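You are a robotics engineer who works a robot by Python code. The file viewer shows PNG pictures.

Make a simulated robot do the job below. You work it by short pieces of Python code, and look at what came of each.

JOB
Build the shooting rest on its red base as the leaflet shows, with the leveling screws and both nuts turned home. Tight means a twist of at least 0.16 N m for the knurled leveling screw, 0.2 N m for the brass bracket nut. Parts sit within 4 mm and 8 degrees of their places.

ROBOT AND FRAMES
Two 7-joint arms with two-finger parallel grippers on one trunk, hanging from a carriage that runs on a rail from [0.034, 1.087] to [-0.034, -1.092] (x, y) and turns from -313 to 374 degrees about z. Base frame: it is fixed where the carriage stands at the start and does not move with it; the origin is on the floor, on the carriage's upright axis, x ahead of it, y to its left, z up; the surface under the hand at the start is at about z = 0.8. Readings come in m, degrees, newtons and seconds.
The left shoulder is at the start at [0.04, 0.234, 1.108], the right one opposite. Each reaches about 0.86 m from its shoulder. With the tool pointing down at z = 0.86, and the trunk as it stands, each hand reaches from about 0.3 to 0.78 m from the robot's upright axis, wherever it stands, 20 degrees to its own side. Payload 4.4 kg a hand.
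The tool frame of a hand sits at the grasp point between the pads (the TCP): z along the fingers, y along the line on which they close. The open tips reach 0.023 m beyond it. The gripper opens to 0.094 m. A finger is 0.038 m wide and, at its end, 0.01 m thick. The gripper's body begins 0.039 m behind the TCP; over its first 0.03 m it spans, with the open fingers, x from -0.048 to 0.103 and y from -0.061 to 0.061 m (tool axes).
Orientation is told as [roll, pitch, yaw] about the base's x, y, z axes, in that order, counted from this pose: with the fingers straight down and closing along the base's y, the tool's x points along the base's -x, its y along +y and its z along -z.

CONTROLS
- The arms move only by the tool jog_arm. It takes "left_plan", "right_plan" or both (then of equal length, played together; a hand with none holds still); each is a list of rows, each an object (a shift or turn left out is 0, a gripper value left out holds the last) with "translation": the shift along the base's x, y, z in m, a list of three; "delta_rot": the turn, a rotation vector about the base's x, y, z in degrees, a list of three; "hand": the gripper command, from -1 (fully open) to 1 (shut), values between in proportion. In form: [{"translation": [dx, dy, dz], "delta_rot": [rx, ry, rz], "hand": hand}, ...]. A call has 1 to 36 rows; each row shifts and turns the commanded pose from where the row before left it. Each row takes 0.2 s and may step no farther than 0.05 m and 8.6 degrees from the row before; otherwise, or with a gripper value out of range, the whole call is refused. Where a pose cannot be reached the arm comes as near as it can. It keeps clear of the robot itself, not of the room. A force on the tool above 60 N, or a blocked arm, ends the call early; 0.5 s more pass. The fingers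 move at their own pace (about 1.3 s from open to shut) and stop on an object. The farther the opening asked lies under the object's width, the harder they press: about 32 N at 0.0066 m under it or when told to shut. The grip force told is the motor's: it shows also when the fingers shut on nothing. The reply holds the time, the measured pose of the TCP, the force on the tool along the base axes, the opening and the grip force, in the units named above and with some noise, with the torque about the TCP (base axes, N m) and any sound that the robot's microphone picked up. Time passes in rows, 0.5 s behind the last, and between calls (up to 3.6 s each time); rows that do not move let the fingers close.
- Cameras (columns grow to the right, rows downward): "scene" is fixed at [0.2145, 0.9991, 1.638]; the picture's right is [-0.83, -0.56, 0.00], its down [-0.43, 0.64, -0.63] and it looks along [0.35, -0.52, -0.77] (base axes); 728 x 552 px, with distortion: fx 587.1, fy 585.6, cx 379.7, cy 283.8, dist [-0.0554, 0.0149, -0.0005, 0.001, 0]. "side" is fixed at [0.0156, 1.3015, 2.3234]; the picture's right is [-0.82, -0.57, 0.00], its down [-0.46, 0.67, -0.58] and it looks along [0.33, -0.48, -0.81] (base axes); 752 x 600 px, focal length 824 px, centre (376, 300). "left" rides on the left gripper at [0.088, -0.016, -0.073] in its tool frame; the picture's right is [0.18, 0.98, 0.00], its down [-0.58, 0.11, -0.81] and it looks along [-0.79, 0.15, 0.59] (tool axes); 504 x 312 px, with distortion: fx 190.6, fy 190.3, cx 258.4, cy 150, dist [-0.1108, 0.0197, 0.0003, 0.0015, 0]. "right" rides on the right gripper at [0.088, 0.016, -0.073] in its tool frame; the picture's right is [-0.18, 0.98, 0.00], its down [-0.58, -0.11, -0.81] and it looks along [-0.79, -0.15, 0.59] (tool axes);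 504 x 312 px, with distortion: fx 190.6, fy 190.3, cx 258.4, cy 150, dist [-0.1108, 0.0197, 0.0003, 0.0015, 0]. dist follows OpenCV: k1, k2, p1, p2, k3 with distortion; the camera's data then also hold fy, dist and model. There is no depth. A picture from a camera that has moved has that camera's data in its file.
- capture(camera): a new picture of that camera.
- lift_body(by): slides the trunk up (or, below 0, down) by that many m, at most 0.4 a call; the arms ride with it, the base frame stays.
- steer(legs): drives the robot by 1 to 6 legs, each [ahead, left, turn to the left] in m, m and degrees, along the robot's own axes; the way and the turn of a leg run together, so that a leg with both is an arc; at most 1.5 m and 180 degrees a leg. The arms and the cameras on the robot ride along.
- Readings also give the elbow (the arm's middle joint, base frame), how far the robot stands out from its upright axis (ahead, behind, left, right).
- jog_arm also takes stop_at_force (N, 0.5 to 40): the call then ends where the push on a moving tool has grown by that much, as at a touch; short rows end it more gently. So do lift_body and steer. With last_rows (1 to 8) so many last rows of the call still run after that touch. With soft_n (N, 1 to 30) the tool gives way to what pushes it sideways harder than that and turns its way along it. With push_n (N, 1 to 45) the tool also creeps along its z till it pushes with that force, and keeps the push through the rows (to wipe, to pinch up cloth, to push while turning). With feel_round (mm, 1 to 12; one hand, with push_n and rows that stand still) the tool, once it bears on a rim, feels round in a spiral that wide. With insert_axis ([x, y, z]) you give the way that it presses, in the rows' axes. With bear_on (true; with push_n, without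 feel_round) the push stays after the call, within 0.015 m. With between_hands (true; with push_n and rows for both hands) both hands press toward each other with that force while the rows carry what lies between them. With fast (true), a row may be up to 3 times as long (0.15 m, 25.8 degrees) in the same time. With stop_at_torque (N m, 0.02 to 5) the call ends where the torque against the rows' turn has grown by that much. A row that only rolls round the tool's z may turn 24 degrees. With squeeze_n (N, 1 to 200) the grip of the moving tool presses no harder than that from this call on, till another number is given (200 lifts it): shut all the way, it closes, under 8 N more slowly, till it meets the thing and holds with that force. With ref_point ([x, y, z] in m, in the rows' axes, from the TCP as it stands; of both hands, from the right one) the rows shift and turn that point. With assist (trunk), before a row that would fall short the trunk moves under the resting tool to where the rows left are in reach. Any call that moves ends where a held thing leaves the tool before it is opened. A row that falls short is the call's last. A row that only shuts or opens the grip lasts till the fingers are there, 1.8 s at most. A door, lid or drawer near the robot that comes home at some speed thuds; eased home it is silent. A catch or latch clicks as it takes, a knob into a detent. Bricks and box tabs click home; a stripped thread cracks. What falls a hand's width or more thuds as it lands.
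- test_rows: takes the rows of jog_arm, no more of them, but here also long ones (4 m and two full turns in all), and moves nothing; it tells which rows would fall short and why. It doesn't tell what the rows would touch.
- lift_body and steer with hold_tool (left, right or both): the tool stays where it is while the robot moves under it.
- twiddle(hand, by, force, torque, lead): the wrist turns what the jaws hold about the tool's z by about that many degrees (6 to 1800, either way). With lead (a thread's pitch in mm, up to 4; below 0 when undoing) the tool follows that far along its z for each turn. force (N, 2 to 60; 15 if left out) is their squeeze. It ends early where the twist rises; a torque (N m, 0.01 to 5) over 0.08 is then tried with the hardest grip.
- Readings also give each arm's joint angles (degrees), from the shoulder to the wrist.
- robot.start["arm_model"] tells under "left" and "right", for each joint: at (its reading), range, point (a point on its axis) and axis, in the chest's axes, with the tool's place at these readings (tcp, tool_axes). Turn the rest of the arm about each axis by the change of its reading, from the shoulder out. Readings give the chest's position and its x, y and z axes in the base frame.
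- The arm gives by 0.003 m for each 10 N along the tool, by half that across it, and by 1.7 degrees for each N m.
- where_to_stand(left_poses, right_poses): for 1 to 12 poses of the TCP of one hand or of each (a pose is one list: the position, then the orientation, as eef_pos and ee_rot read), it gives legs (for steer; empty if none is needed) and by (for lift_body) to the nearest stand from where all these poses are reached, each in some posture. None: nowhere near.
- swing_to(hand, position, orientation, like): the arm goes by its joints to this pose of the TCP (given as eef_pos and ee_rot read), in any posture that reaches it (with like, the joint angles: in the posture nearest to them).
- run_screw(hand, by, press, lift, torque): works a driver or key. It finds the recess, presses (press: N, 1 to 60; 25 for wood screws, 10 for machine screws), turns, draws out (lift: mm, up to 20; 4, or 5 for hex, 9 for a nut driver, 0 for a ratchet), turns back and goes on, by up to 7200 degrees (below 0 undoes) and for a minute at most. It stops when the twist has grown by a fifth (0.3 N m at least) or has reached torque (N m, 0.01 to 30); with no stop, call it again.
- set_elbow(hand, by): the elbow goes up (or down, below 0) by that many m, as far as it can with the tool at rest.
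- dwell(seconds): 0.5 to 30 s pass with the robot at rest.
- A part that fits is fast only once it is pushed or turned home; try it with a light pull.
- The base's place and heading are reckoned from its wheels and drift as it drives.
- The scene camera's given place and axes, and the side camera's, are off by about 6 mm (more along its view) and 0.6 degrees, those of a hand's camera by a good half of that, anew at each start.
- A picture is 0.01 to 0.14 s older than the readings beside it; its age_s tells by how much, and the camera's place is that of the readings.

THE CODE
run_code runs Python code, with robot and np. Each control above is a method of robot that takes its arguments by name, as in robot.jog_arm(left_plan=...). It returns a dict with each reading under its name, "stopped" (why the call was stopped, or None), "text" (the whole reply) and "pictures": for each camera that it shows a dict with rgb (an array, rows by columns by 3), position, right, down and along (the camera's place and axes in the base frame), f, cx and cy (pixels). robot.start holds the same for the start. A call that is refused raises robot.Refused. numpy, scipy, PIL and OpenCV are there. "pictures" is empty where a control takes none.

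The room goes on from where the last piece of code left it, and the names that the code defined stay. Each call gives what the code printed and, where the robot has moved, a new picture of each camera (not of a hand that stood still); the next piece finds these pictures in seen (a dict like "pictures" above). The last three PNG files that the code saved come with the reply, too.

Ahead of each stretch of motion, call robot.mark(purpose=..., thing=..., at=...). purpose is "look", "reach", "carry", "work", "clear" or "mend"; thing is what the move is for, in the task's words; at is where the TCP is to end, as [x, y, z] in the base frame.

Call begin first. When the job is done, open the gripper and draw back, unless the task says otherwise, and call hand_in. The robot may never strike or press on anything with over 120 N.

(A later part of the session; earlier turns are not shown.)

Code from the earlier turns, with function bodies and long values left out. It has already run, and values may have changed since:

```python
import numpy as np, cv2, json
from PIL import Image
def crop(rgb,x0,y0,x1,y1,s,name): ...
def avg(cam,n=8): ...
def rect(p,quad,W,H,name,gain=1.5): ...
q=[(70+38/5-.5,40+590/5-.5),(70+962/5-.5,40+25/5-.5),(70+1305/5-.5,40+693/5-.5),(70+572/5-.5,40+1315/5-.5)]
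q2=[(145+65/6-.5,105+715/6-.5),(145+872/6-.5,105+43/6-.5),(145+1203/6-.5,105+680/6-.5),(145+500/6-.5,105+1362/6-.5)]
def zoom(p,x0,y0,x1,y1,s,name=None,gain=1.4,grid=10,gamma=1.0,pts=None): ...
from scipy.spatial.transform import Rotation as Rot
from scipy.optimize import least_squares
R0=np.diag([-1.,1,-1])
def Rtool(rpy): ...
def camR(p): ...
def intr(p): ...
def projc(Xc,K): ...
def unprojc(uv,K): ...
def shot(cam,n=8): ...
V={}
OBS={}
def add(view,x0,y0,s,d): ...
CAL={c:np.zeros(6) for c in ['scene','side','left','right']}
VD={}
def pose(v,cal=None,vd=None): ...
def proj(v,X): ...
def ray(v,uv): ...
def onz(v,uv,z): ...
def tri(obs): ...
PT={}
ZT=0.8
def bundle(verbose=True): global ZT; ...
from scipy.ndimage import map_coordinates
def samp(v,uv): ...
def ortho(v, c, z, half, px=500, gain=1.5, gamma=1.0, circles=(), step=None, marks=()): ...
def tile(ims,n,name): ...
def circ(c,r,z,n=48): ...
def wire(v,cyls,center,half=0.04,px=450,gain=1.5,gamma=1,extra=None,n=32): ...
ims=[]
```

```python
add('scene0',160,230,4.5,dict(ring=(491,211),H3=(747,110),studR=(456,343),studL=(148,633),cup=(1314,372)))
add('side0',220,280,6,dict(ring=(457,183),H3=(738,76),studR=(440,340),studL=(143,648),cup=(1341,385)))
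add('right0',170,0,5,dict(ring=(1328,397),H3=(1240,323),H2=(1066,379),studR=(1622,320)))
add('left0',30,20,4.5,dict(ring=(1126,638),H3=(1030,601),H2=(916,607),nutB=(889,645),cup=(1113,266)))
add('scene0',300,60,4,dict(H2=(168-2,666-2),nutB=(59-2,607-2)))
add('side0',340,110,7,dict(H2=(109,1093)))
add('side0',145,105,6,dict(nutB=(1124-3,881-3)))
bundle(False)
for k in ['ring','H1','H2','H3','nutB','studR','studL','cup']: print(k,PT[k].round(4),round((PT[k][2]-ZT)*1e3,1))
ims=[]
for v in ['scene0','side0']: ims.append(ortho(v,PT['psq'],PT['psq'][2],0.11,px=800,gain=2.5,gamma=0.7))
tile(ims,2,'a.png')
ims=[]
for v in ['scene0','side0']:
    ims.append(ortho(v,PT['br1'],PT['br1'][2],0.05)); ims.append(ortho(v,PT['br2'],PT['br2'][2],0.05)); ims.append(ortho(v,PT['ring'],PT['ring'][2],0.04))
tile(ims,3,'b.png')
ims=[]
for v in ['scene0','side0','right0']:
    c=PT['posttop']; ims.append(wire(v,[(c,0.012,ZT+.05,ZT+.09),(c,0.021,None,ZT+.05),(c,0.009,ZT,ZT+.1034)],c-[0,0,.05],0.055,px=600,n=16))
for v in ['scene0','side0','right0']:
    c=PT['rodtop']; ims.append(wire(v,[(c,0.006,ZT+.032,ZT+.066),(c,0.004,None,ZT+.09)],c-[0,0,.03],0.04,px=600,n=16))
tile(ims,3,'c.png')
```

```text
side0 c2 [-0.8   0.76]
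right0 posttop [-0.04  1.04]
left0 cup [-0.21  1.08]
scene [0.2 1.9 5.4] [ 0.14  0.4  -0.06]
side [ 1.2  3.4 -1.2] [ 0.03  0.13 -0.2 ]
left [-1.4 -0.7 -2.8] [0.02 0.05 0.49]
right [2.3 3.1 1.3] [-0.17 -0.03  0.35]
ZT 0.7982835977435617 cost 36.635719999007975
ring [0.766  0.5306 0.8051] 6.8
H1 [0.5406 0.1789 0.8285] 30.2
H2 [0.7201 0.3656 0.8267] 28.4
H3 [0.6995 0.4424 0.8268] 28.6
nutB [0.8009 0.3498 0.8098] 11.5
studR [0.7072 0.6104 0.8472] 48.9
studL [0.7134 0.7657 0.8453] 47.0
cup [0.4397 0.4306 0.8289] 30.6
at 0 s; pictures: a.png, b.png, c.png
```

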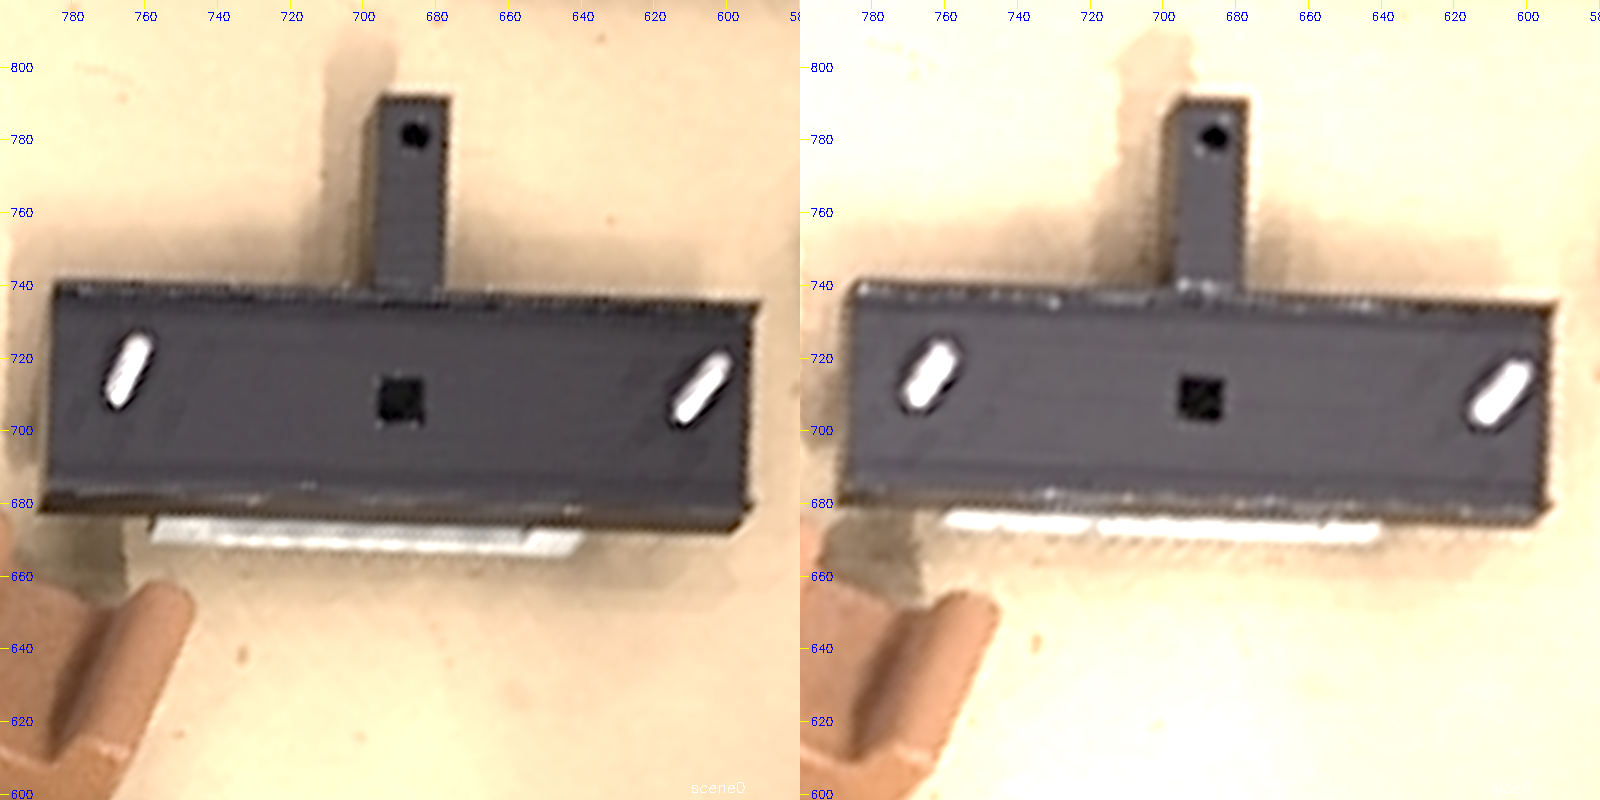

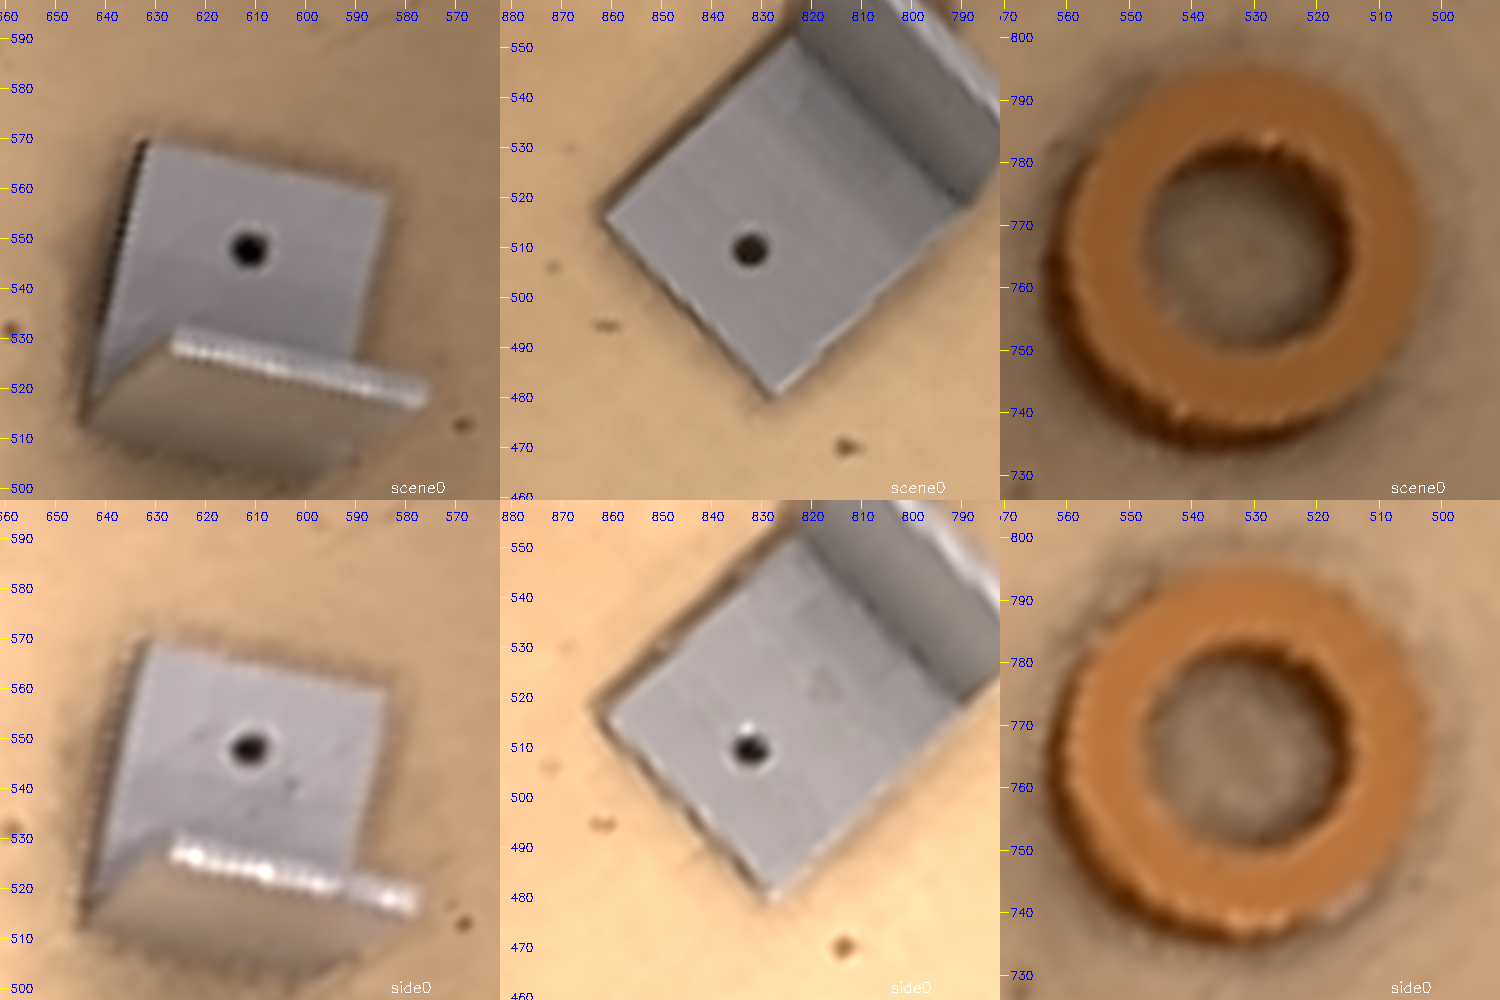

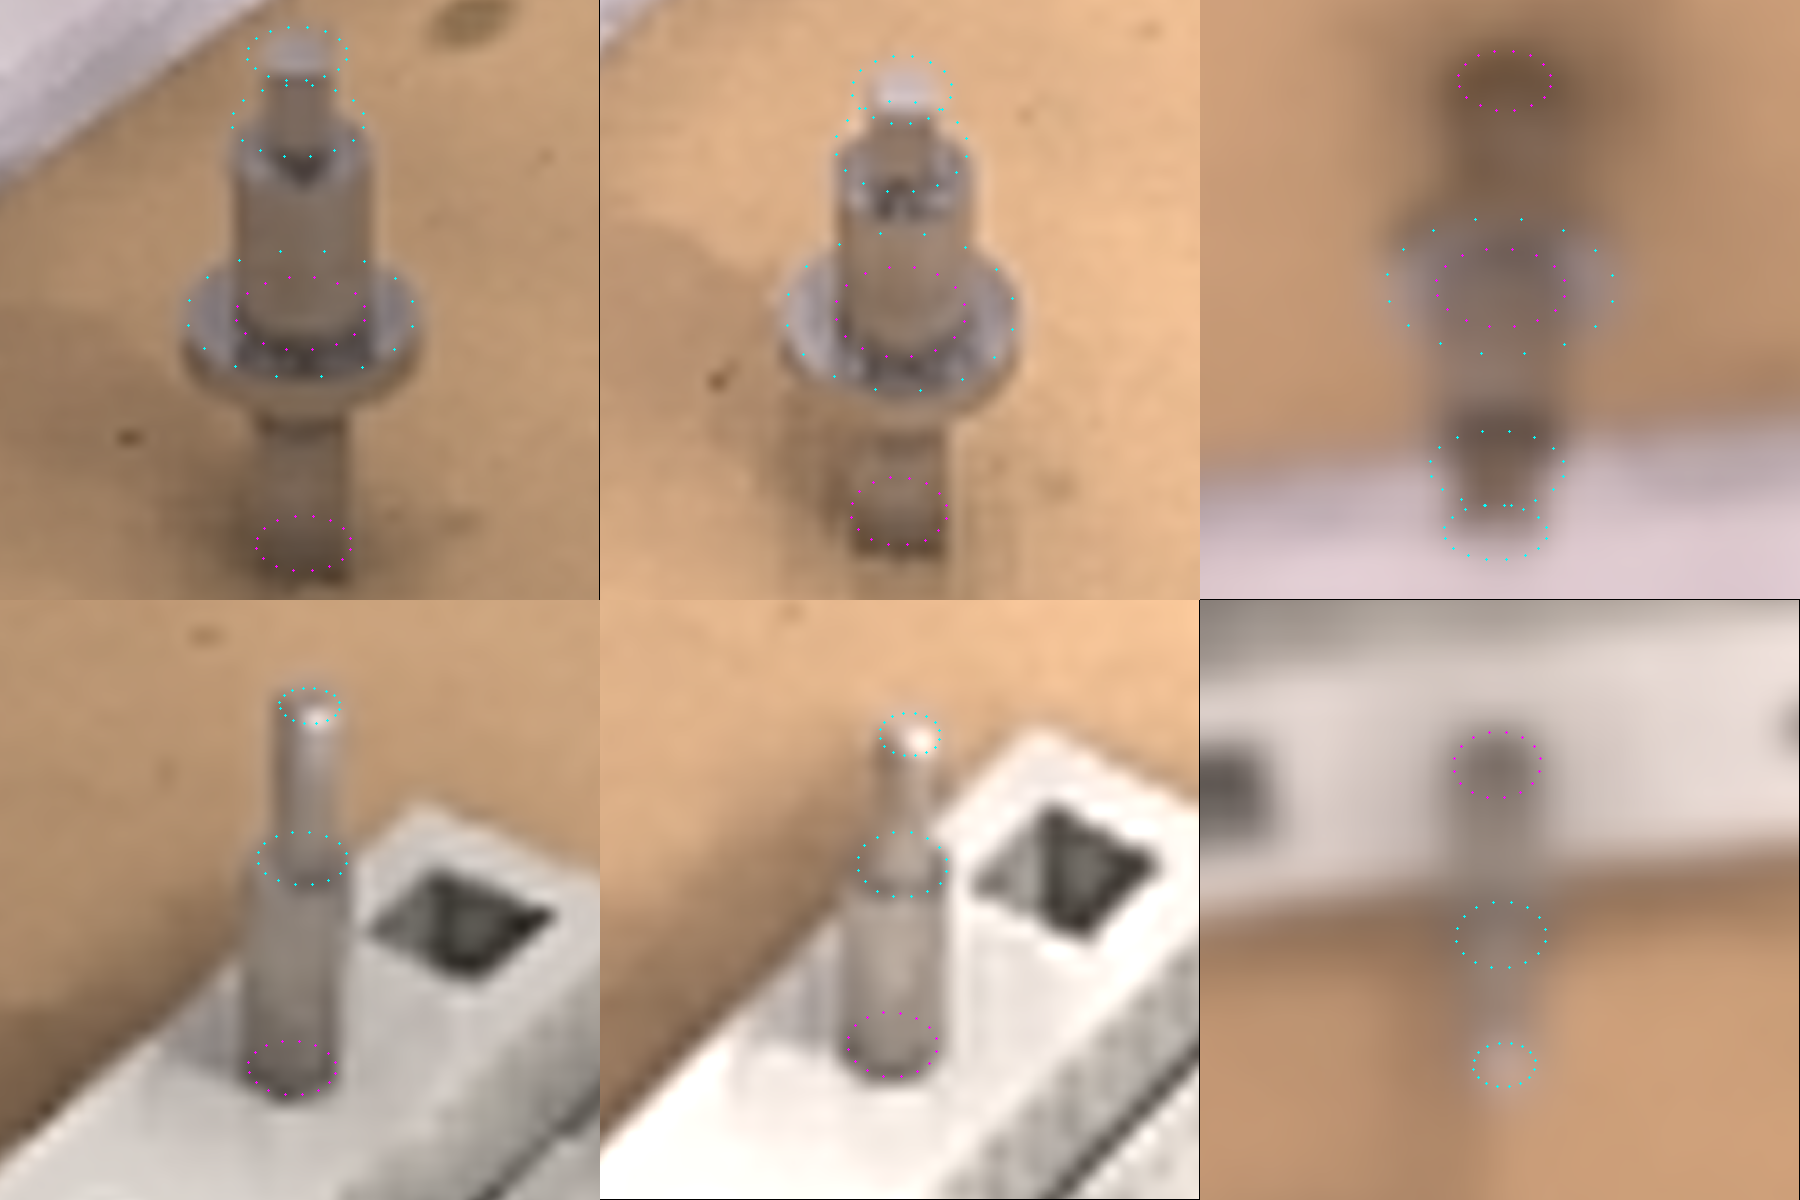

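```python
AM=robot.start['arm_model']
def fk(hand,q,full=False):
    m=AM[hand]; R=np.eye(3); t=np.zeros(3); pts=[]; axs=[]
    for i in range(7):
        p=np.array(m['point'][i]); a=np.array(m['axis'][i],float); a/=np.linalg.norm(a)
        pw=R@p+t; aw=R@a; pts.append(pw); axs.append(aw)
        Ri=Rot.from_rotvec(aw*np.radians(q[i]-m['at'][i])).as_matrix()
        R=Ri@R; t=Ri@(t-pw)+pw
    P=R@np.array(m['tcp'])+t; T=R@np.array(m['tool_axes']).T
    return (P,T,np.array(pts),np.array(axs)) if full else (P,T)
def Rz(a): return Rot.from_euler('z',a,degrees=True).as_matrix()
def Ry(a): return Rot.from_euler('y',a,degrees=True).as_matrix()
def Rx(a): return Rot.from_euler('x',a,degrees=True).as_matrix()
def ori(yaw,pitch=0,roll=0): return Rz(yaw)@Ry(pitch)@Rx(roll)@R0
def ik(hand,P,T,stand,q0,iters=80):
    # stand=(x,y,z,heading)
    Rc=Rz(stand[3]); P=Rc.T@(np.array(P)-stand[:3]); T=Rc.T@T
    rg=np.array(AM[hand]['range']); q=np.array(q0,float); mid=rg.mean(1); hw=(rg[:,1]-rg[:,0])/2
    for it in range(iters):
        p,t,pts,axs=fk(hand,q,True)
        e=np.r_[P-p,0.2*Rot.from_matrix(T@t.T).as_rotvec()]
        J=np.vstack([np.cross(axs,p-pts).T,0.2*axs.T])
        Ji=J.T@np.linalg.inv(J@J.T+1e-4*np.eye(6))
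        g=-((q-mid)/hw)**5*0.1*(it<iters-15)
        dq=Ji@e+(np.eye(7)-Ji@J)@g
        dq*=min(1,0.3/np.abs(dq).max()) if np.abs(dq).max()>0 else 1
        q=np.clip(q+np.degrees(dq),rg[:,0]+1,rg[:,1]-1)
    p,t,pts,axs=fk(hand,q,True)
    return q,np.linalg.norm(P-p),np.degrees(Rot.from_matrix(T@t.T).magnitude()),Rc@pts[3]+stand[:3]
key=dict(level=((.594,.202,.826),0),cup=((.44,.431,.85),0),S1=((.624,.025,.85),0),S3=((.496,.21,.85),0),legF=((.638,.432,.85),0),legL=((.448,.539,.85),0),legR=((.452,.322,.85),0),ring=((.766,.531,.822),30),hub=((.5125,.431,.87),0),H2=((.72,.366,.83),0),post=((.9146,.0014,.91),35),hubhi=((.5125,.431,.99),0),plate=((.707,.658,.845),87),br2=((.536,.808,.84),48),bag=((.63,.79,.84),60),nutB=((.801,.35,.823),0),washA=((.427,.12,.821),0),rod=((.7645,.062,.87),0),top=((.586,.432,1.02),0),studL=((.5125,.509,.96),0),studR=((.5125,.353,.96),0))
q0=AM['right']['at']
for st in [(0.008,.38,1.108,50),(0.006,.30,1.108,70),(0.004,.2,1.108,70)]:
    st=np.array(st); print(st)
    for k,(P,y) in key.items():
        q,e,a,el=ik('right',P,ori(y),st,[60,40,-60,80,-60,70,-60]); print(' ',k,q.round(0),round(e,3),round(a,1),el.round(2))
```

```text
[8.000e-03 3.800e-01 1.108e+00 5.000e+01]
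  level [  34.  110.  -72.  121.  -93.   50. -115.] 0.0 0.0 [ 0.46 -0.01  1.2 ]
  cup [  63.   73.  -82.  140. -108.   85.  -63.] 0.0 0.0 [0.56 0.13 1.05]
  S1 [  55.  122.  -95.  104.  -78.   53. -153.] 0.0 0.0 [ 0.38 -0.07  1.2 ]
  S3 [  35.  118.  -77.  140. -105.   49.  -99.] 0.0 0.0 [ 0.43 -0.02  1.23]
  legF [ 66.  76. -77. 107. -99.  82. -99.] 0.0 0.0 [0.56 0.12 1.06]
  legL [  77.   56.  -92.  126. -103.   84.  -60.] 0.0 0.0 [0.58 0.25 1.05]
  legR [  42.   97.  -69.  143. -110.   72.  -75.] 0.025 3.7 [0.5  0.02 1.13]
  ring [  76.   53.  -87.   64.  -94.   79. -149.] 0.0 0.0 [0.58 0.27 1.05]
  hub [  66.   77.  -78.  130. -101.   85.  -77.] 0.0 0.0 [0.55 0.11 1.07]
  H2 [  59.   79.  -72.   92.  -96.   78. -117.] 0.0 0.0 [0.55 0.1  1.06]
  post [  59.   76.  -30.   21. -120.   90. -171.] 0.04 54.6 [0.56 0.11 1.08]
  hubhi [ 88.  78. -79. 131. -84.  97. -76.] 0.0 0.0 [0.56 0.11 1.11]
  plate [  83.   38.  -95.   58.  -90.   79. -171.] 0.0 25.3 [0.57 0.37 1.07]
  br2 [  83.   17.  -95.   57.  -92.   80. -137.] 0.0 0.0 [0.51 0.49 1.06]
  bag [  82.   16.  -92.   38.  -91.   81. -168.] 0.0 0.0 [0.5  0.49 1.05]
  nutB [  65.   73.  -76.   71.  -94.   78. -132.] 0.0 0.0 [0.56 0.14 1.05]
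  washA [  34.  126. -101.  143. -126.   32.  -97.] 0.001 0.1 [ 0.38 -0.03  1.27]
  rod [  51.  104.  -78.   76.  -74.   67. -160.] 0.0 0.0 [ 0.47 -0.01  1.15]
  top [ 94.  78. -82. 118. -84. 100. -89.] 0.0 0.0 [0.56 0.11 1.12]
  studL [ 92.  66. -90. 123. -88.  91. -72.] 0.0 0.0 [0.58 0.19 1.11]
  studR [ 60.  94. -58. 138. -87.  90. -85.] 0.0 0.0 [0.51 0.03 1.12]
[6.000e-03 3.000e-01 1.108e+00 7.000e+01]
  level [  28.  125.  -89.  126.  -91.   28. -108.] 0.0 0.0 [0.52 0.06 1.27]
  cup [  49.   89.  -71.  143. -109.   77.  -54.] 0.004 0.6 [0.6  0.16 1.09]
  S1 [  57.  140. -111.  109.  -74.   43. -153.] 0.0 0.0 [ 0.41 -0.05  1.24]
  S3 [  34.  131.  -94.  143. -114.   34.  -84.] 0.011 1.4 [0.48 0.04 1.29]
  legF [ 45.  96. -65. 112. -93.  70. -93.] 0.0 0.0 [0.59 0.13 1.13]
  legL [  67.   73.  -82.  129. -104.   83.  -54.] 0.0 0.0 [0.61 0.26 1.06]
  legR [  37.  113.  -77.  143. -116.   56.  -62.] 0.06 8.1 [0.55 0.07 1.21]
  ring [  63.   74.  -75.   71.  -94.   78. -143.] 0.0 0.0 [0.61 0.25 1.06]
  hub [  48.   96.  -66.  134. -100.   74.  -70.] 0.0 0.0 [0.59 0.13 1.13]
  H2 [  39.  101.  -68.   98.  -85.   61. -112.] 0.0 0.0 [0.58 0.11 1.15]
  post [ 108.   97. -117.   12.  -81.   84. -171.] 0.013 59.0 [0.59 0.12 1.09]
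  hubhi [ 57.  99. -51. 135. -82.  91. -72.] 0.0 0.0 [0.58 0.11 1.14]
  plate [  80.   59.  -91.   65.  -91.   79. -171.] 0.0 19.7 [0.6  0.35 1.07]
  br2 [  81.   37.  -92.   62.  -93.   80. -133.] 0.0 0.0 [0.53 0.49 1.06]
  bag [  81.   37.  -90.   46.  -91.   81. -161.] 0.0 0.0 [0.54 0.48 1.06]
  nutB [  40.   95.  -67.   79.  -80.   65. -128.] 0.0 0.0 [0.59 0.13 1.12]
  washA [  47.  139. -125.  143. -138.   31.  -86.] 0.033 3.9 [ 0.42 -0.03  1.28]
  rod [  71.  126. -102.   83.  -75.   65. -157.] 0.0 0.0 [ 0.48 -0.03  1.16]
  top [ 52. 101. -44. 122. -80.  94. -86.] 0.0 0.0 [0.58 0.11 1.16]
  studL [ 76.  84. -72. 127. -89.  94. -67.] 0.0 0.0 [0.61 0.2  1.1 ]
  studR [ 51. 118. -60. 142. -84.  73. -82.] 0.0 0.0 [0.53 0.04 1.22]
[4.000e-03 2.000e-01 1.108e+00 7.000e+01]
  level [ 33. 115. -77. 126. -96.  45. -94.] 0.0 0.0 [ 0.55 -0.02  1.22]
  cup [  66.   74.  -81.  130. -104.   83.  -53.] 0.0 0.0 [0.61 0.16 1.06]
  S1 [  44.  132. -100.  117.  -77.   36. -134.] 0.0 0.0 [ 0.46 -0.1   1.27]
  S3 [  37.  116.  -78.  143. -109.   51.  -73.] 0.007 0.9 [ 0.54 -0.04  1.22]
  legF [ 61.  81. -73. 101. -97.  80. -90.] 0.0 0.0 [0.61 0.11 1.07]
  legL [  77.   59.  -89.  112. -100.   83.  -57.] 0.0 0.0 [0.6  0.25 1.06]
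  legR [  46.   93.  -70.  143. -108.   75.  -57.] 0.0 0.0 [0.6  0.04 1.11]
  ring [  74.   58.  -83.   51.  -92.   79. -147.] 0.0 0.0 [0.59 0.26 1.05]
  hub [ 65.  79. -76. 122. -99.  84. -67.] 0.0 0.0 [0.61 0.12 1.07]
  H2 [  51.   87.  -67.   91.  -92.   74. -106.] 0.0 0.0 [0.6  0.07 1.08]
  post [  84.   96. -100.   28.  -76.   83. -171.] 0.001 42.3 [0.59 0.02 1.1 ]
  hubhi [ 86.  80. -78. 123. -86.  97. -67.] 0.0 0.0 [0.61 0.12 1.11]
  plate [  80.   37.  -88.   30.  -90.   81. -171.] 0.001 32.9 [0.53 0.38 1.06]
  br2 [  81.    6.  -86.    3.  -93.   81. -161.] 0.02 0.6 [0.37 0.5  1.05]
  bag [  81.   22.  -87.   22.  -93.   80. -163.] 0.048 7.0 [0.46 0.45 1.05]
  nutB [  54.   82.  -68.   71.  -90.   75. -122.] 0.0 0.0 [0.61 0.1  1.07]
  washA [  43.  125. -107.  143. -138.   43.  -65.] 0.083 10.4 [ 0.5  -0.08  1.24]
  rod [  57.  119.  -92.   90.  -72.   59. -144.] 0.0 0.0 [ 0.52 -0.08  1.19]
  top [ 90.  81. -77. 111. -86. 102. -80.] 0.0 0.0 [0.61 0.11 1.11]
  studL [ 91.  69. -88. 112. -89.  92. -67.] 0.0 0.0 [0.61 0.2  1.11]
  studR [ 60.  94. -59. 133. -87.  90. -70.] 0.0 0.0 [0.59 0.04 1.12]
at 0 s; pictures: none, as the robot has not moved
```

```python
def pl(ks): return [list(key[k][0])+[0,0,key[k][1]] for k in ks]
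for ks in [['level','cup','S1','S3','legF','legL','legR','ring','hub','H2'],['level','cup','S1','S3','legF','legL','legR','ring','hub','H2','post'],['plate','br2','bag','nutB','washA','rod','top','studL','studR'],['post','hubhi']]:
    r=robot.where_to_stand(right_poses=pl(ks)); print(ks,r['text'])
print([m for m in dir(robot) if not m.startswith('_')])
import time
```

```text
['level', 'cup', 'S1', 'S3', 'legF', 'legL', 'legR', 'ring', 'hub', 'H2'] legs: [[0.0074, 0.2366, 0.0], [0.0, 0.0, 60.0]]
by: 0.0
['level', 'cup', 'S1', 'S3', 'legF', 'legL', 'legR', 'ring', 'hub', 'H2', 'post'] legs: None
by: None
['plate', 'br2', 'bag', 'nutB', 'washA', 'rod', 'top', 'studL', 'studR'] legs: [[0.0135, 0.4307, 0.0], [0.0, 0.0, 60.0]]
by: -0.1
['post', 'hubhi'] legs: None
by: None
['Refused', 'start']
at 0 s; pictures: scene, side
```

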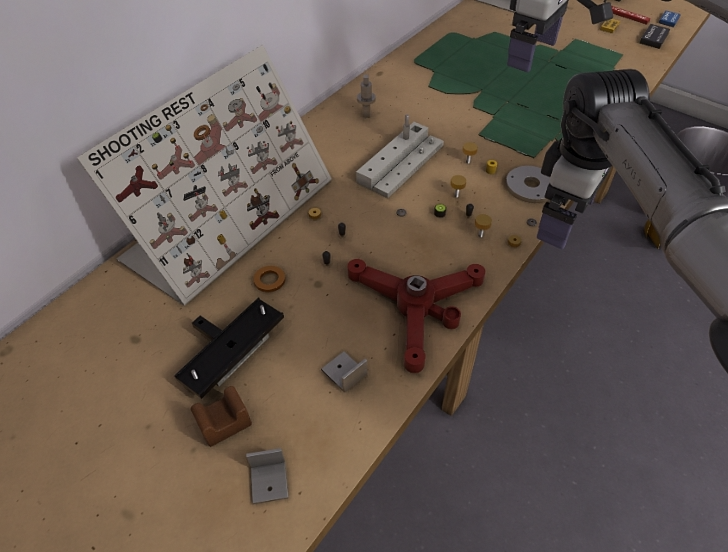

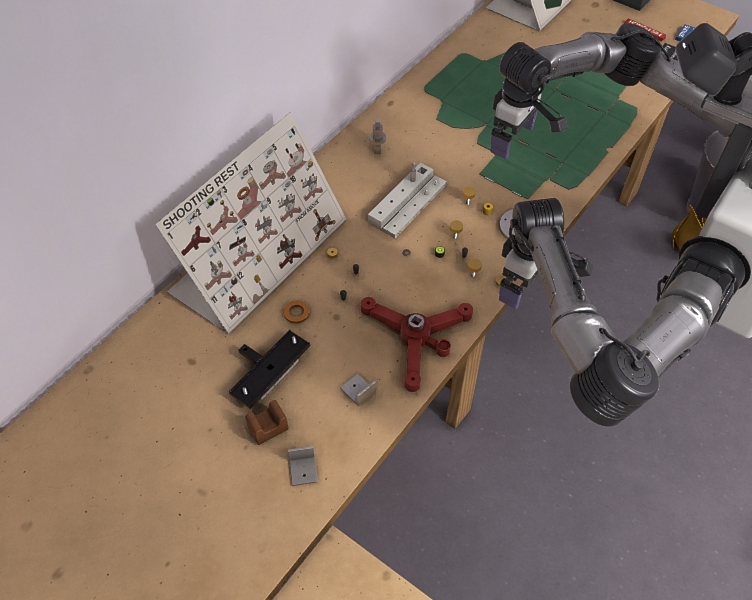

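```python
LOG=[]
def show(r,hand='right'):
    global LAST
    LAST=r; LOG.append(r['text'])
    keys=['time_s',hand+'_eef_pos',hand+'_ee_rot',hand+'_contact_force',hand+'_moment',hand+'_gripper_width',hand+'_finger_force',hand+'_joint angles']
    lines=[l for l in r['text'].split('\n') if not l.startswith(('left_','trunk travel','stands out','chest axes','right_elbow'))]
    print(' | '.join(l.replace('right_','') for l in lines)); 
    if r['stopped']: print('STOPPED:',r['stopped'])
    return r
robot.mark(purpose='reach',thing='bubble level',at=[0.594,0.202,0.83])
r=show(robot.steer(legs=[[0.015,0.48,0],[0,0,30]],hold_tool='right'))
print(r['text'])
```

```text
time_s: 12.0 | eef_pos: [0.5083, 0.097, 1.1512] | ee_rot: [0.0, -0.2, 0.0] | contact_force: [-0.1, -0.7, 0.5] | moment: [0.03, -0.04, 0.02] | gripper_width: 0.0941 | finger_force: 0.0 | joint angles: [122.3, 78.4, -93.1, 104.0, -75.9, 115.7, -139.0] | robot x, y, heading: [0.0126, 0.4844, 12.2] | chest position: [0.0145, 0.4831, 1.1091] | cut short: leg 2
time_s: 12.0
left_eef_pos: [0.2503, 0.9137, 1.0895]
left_ee_rot: [-0.1, 0.1, 12.4]
left_contact_force: [-0.5, 0.2, -0.6]
left_moment: [-0.01, 0.01, 0.02]
left_gripper_width: 0.094
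left_finger_force: 0.0
left_joint angles: [-2.0, 109.2, 19.8, 132.2, 115.8, -89.4, 45.9]
left_elbow: [-0.0374, 1.0703, 1.2426]
right_eef_pos: [0.5083, 0.097, 1.1512]
right_ee_rot: [0.0, -0.2, 0.0]
right_contact_force: [-0.1, -0.7, 0.5]
right_moment: [0.03, -0.04, 0.02]
right_gripper_width: 0.0941
right_finger_force: 0.0
right_joint angles: [122.3, 78.4, -93.1, 104.0, -75.9, 115.7, -139.0]
right_elbow: [0.2691, -0.0689, 1.1633]
trunk travel left (down, up): [-0.326, 0.444]
robot x, y, heading: [0.0126, 0.4844, 12.2]
stands out: [0.453, 0.094, 0.666, 0.662]
chest position: [0.0145, 0.4831, 1.1091]
chest axes: [[0.9769, 0.2136, -0.0002], [-0.2136, 0.9769, 0.0], [0.0002, 0.0, 1.0]]
cut short: leg 2
at 12 s; pictures: scene, left, side
```

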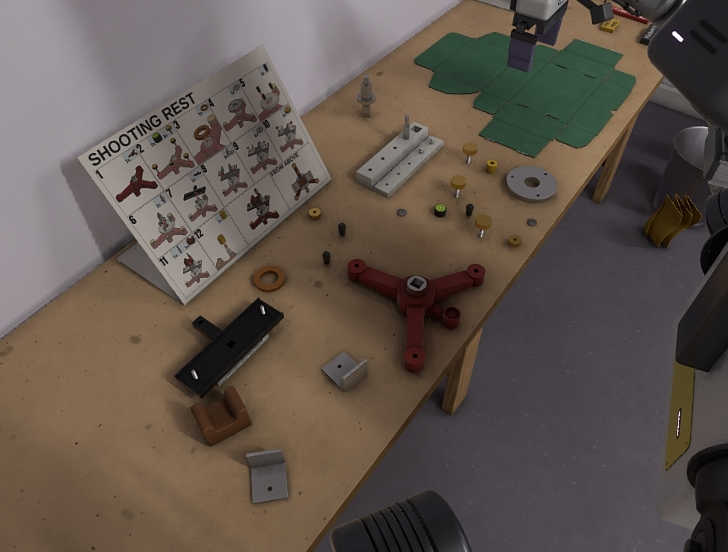

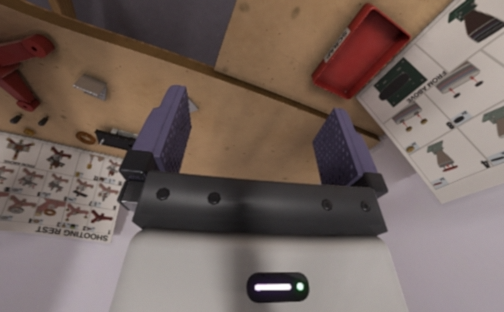

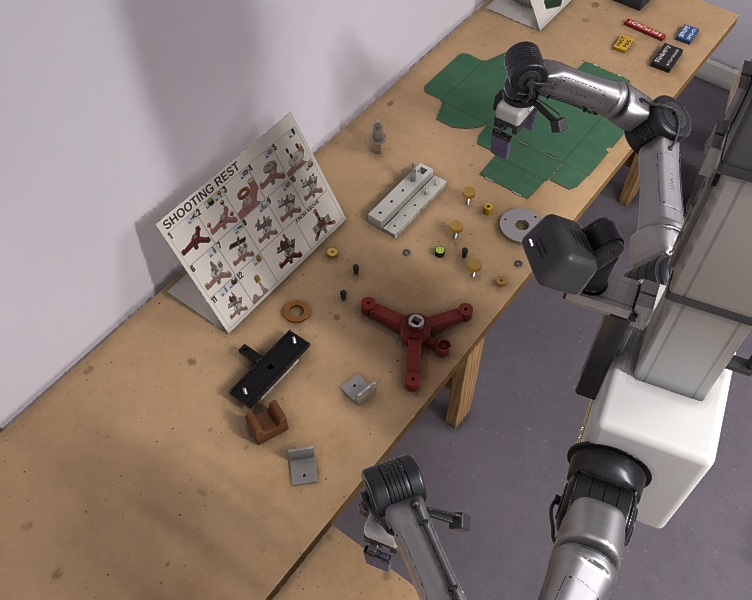

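```python
V['left1']=shot('left',8); V['right1']=shot('right',8); V['scene1']=shot('scene',6); V['side1']=shot('side',6)
print(V['right1']['C'],V['right0']['C'])
r=show(robot.steer(legs=[[0,0,14]]))
V['right2']=shot('right',8); V['left2']=shot('left',8)
print(V['right2']['C'])
zoom(V['right2'],0,0,504,200,3.5,'a.png',1.5,20,pts=[((0,255,255),proj('right2',np.array(list(PT.values()))))])
```

```text
[0.4196 0.1136 1.2224] [0.4218 0.1134 1.2229]
time_s: 13.3 | eef_pos: [0.586, 0.2274, 1.1507] | ee_rot: [-0.1, -0.2, 13.9] | contact_force: [-0.9, 0.1, 0.0] | moment: [0.04, 0.01, -0.02] | gripper_width: 0.0941 | finger_force: 0.0 | joint angles: [122.2, 78.3, -93.1, 104.0, -75.9, 115.8, -139.0] | robot x, y, heading: [0.013, 0.4877, 26.1] | chest position: [0.0148, 0.4828, 1.1091]
[0.4965 0.2214 1.2247]
at 13 s; pictures: scene, right, left, side, a.png
```

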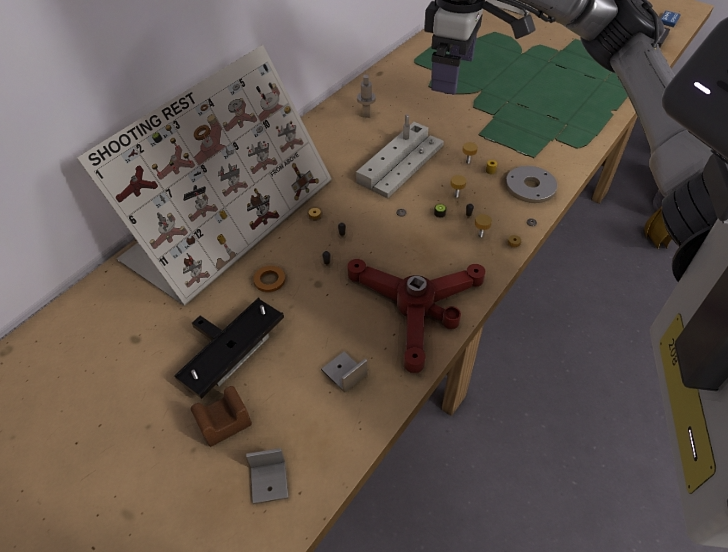

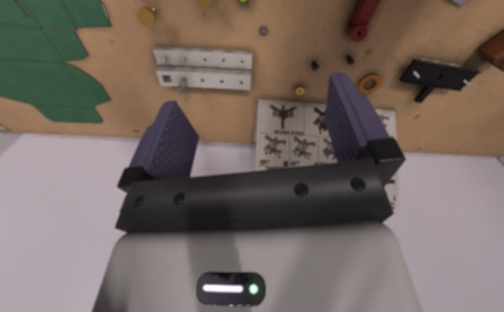

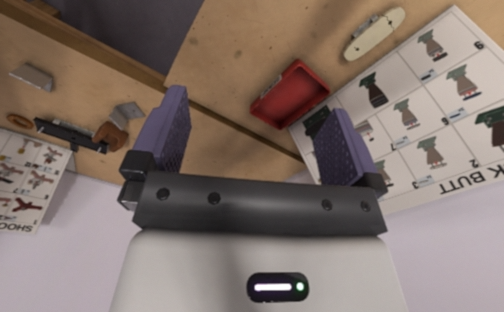

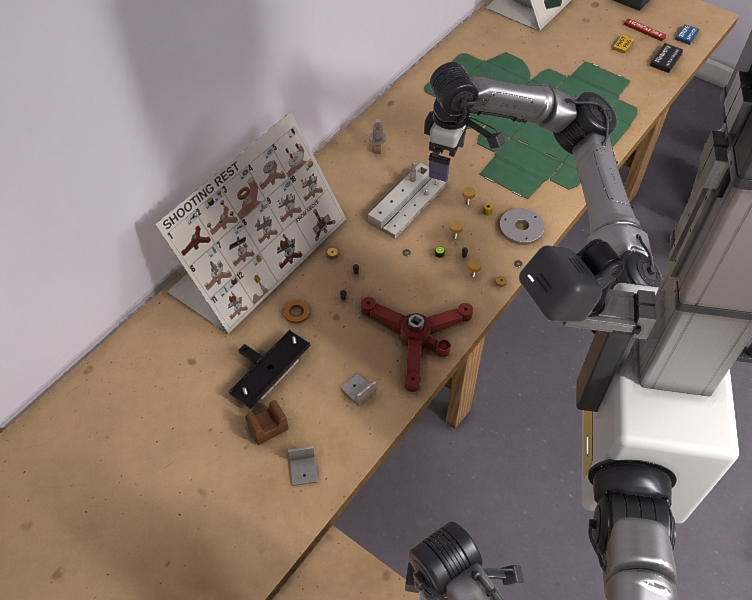

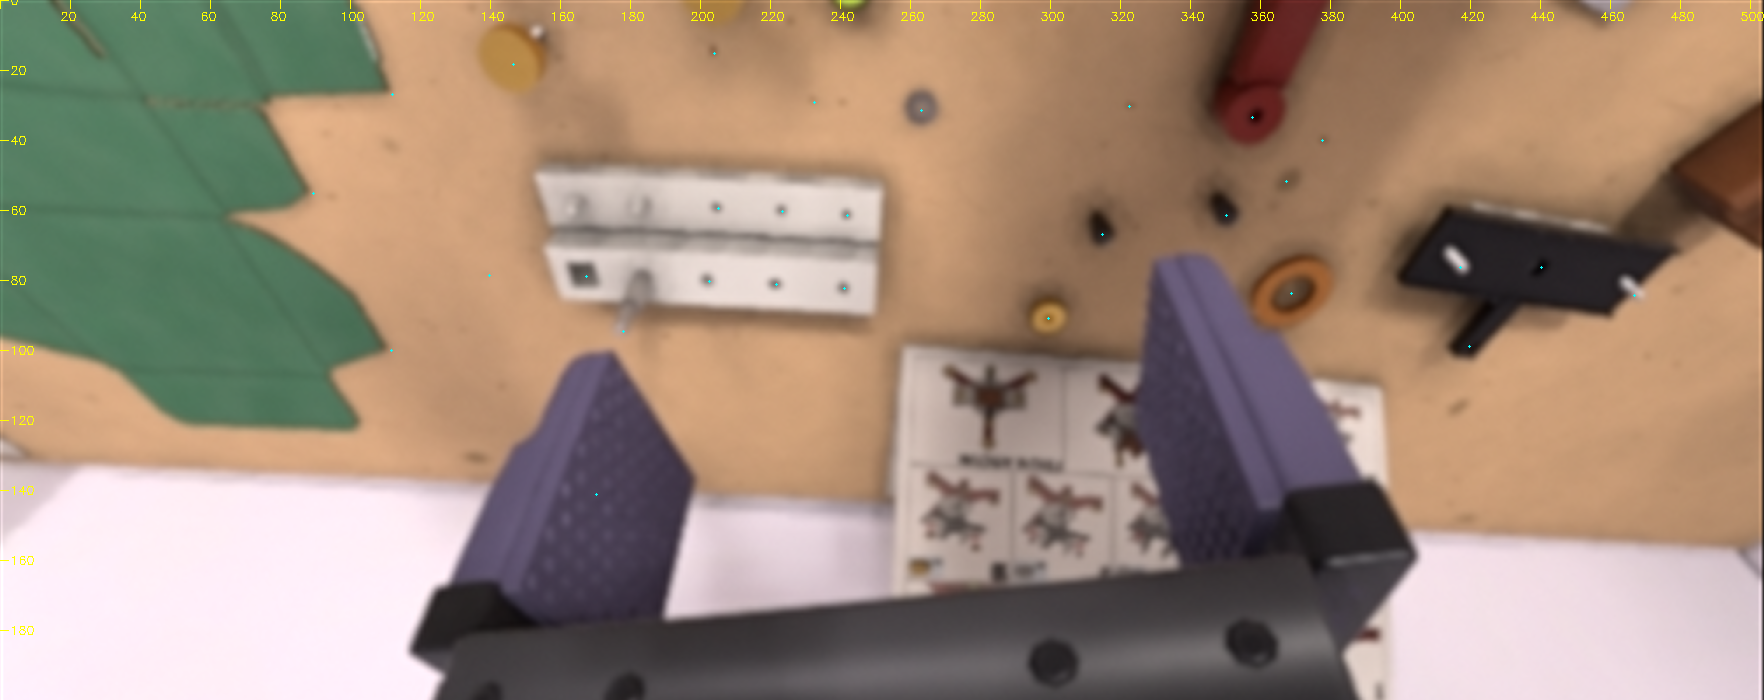

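```python
# nominal hand camera mount
Rm={};Cm={}
for h,v in (('left','left0'),('right','right0')):
    T=Rtool(robot.start[h+'_ee_rot']); print(h,(T.T@V[v]['R']).round(4).T)
az=np.radians(10.7)
def mount(h):
    s=1 if h=='right' else -1
    C=np.array([0.088,0.016*s,-0.073]); rad=np.array([np.cos(az),s*np.sin(az),0]); 
    el=np.arcsin(0.5922); al=-rad*np.cos(el)+np.array([0,0,np.sin(el)]); ri=np.array([-rad[1],rad[0],0]); 
    return C,np.array([ri,np.cross(al,ri),al]).T
for h in('left','right'): Cm[h],Rm[h]=mount(h); print(Rm[h].T.round(4))
def projt(h,X):
    c=CAL[h]; R=Rm[h]@Rot.from_rotvec(c[3:]).as_matrix(); C=Cm[h]+Rm[h]@c[:3]
    return projc((np.asarray(X,float)-C)@R,V[h+'0']['K'])
def fing(w,n=12):
    pts=[]
    for s in(1,-1):
        for x in np.linspace(-.019,.019,n): pts.append([x,s*w/2,.023])
        for z in np.linspace(-.02,.023,n): pts+= [[.019,s*w/2,z],[-.019,s*w/2,z]]
        for y in np.linspace(0,.01,5): pts.append([.019,s*(w/2+y),.023])
    return np.array(pts)
zoom(V['right0'],110,60,410,200,6,'a.png',2.0,20,pts=[((0,255,255),projt('right',fing(.094)))])
zoom(V['left1'],110,70,410,210,6,'b.png',2.0,20,pts=[((0,255,255),projt('left',fing(.094)))])
```

```text
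left [[ 1.835e-01  9.830e-01 -2.000e-04]
 [-5.824e-01  1.085e-01 -8.057e-01]
 [-7.920e-01  1.480e-01  5.924e-01]]
right [[-0.1871  0.9823  0.0015]
 [-0.5816 -0.1095 -0.8061]
 [-0.7917 -0.1517  0.5918]]
[[ 0.1857  0.9826  0.    ]
 [-0.5819  0.11   -0.8058]
 [-0.7918  0.1496  0.5922]]
[[-0.1857  0.9826  0.    ]
 [-0.5819 -0.11   -0.8058]
 [-0.7918 -0.1496  0.5922]]
at 13 s; pictures: a.png, b.png
```

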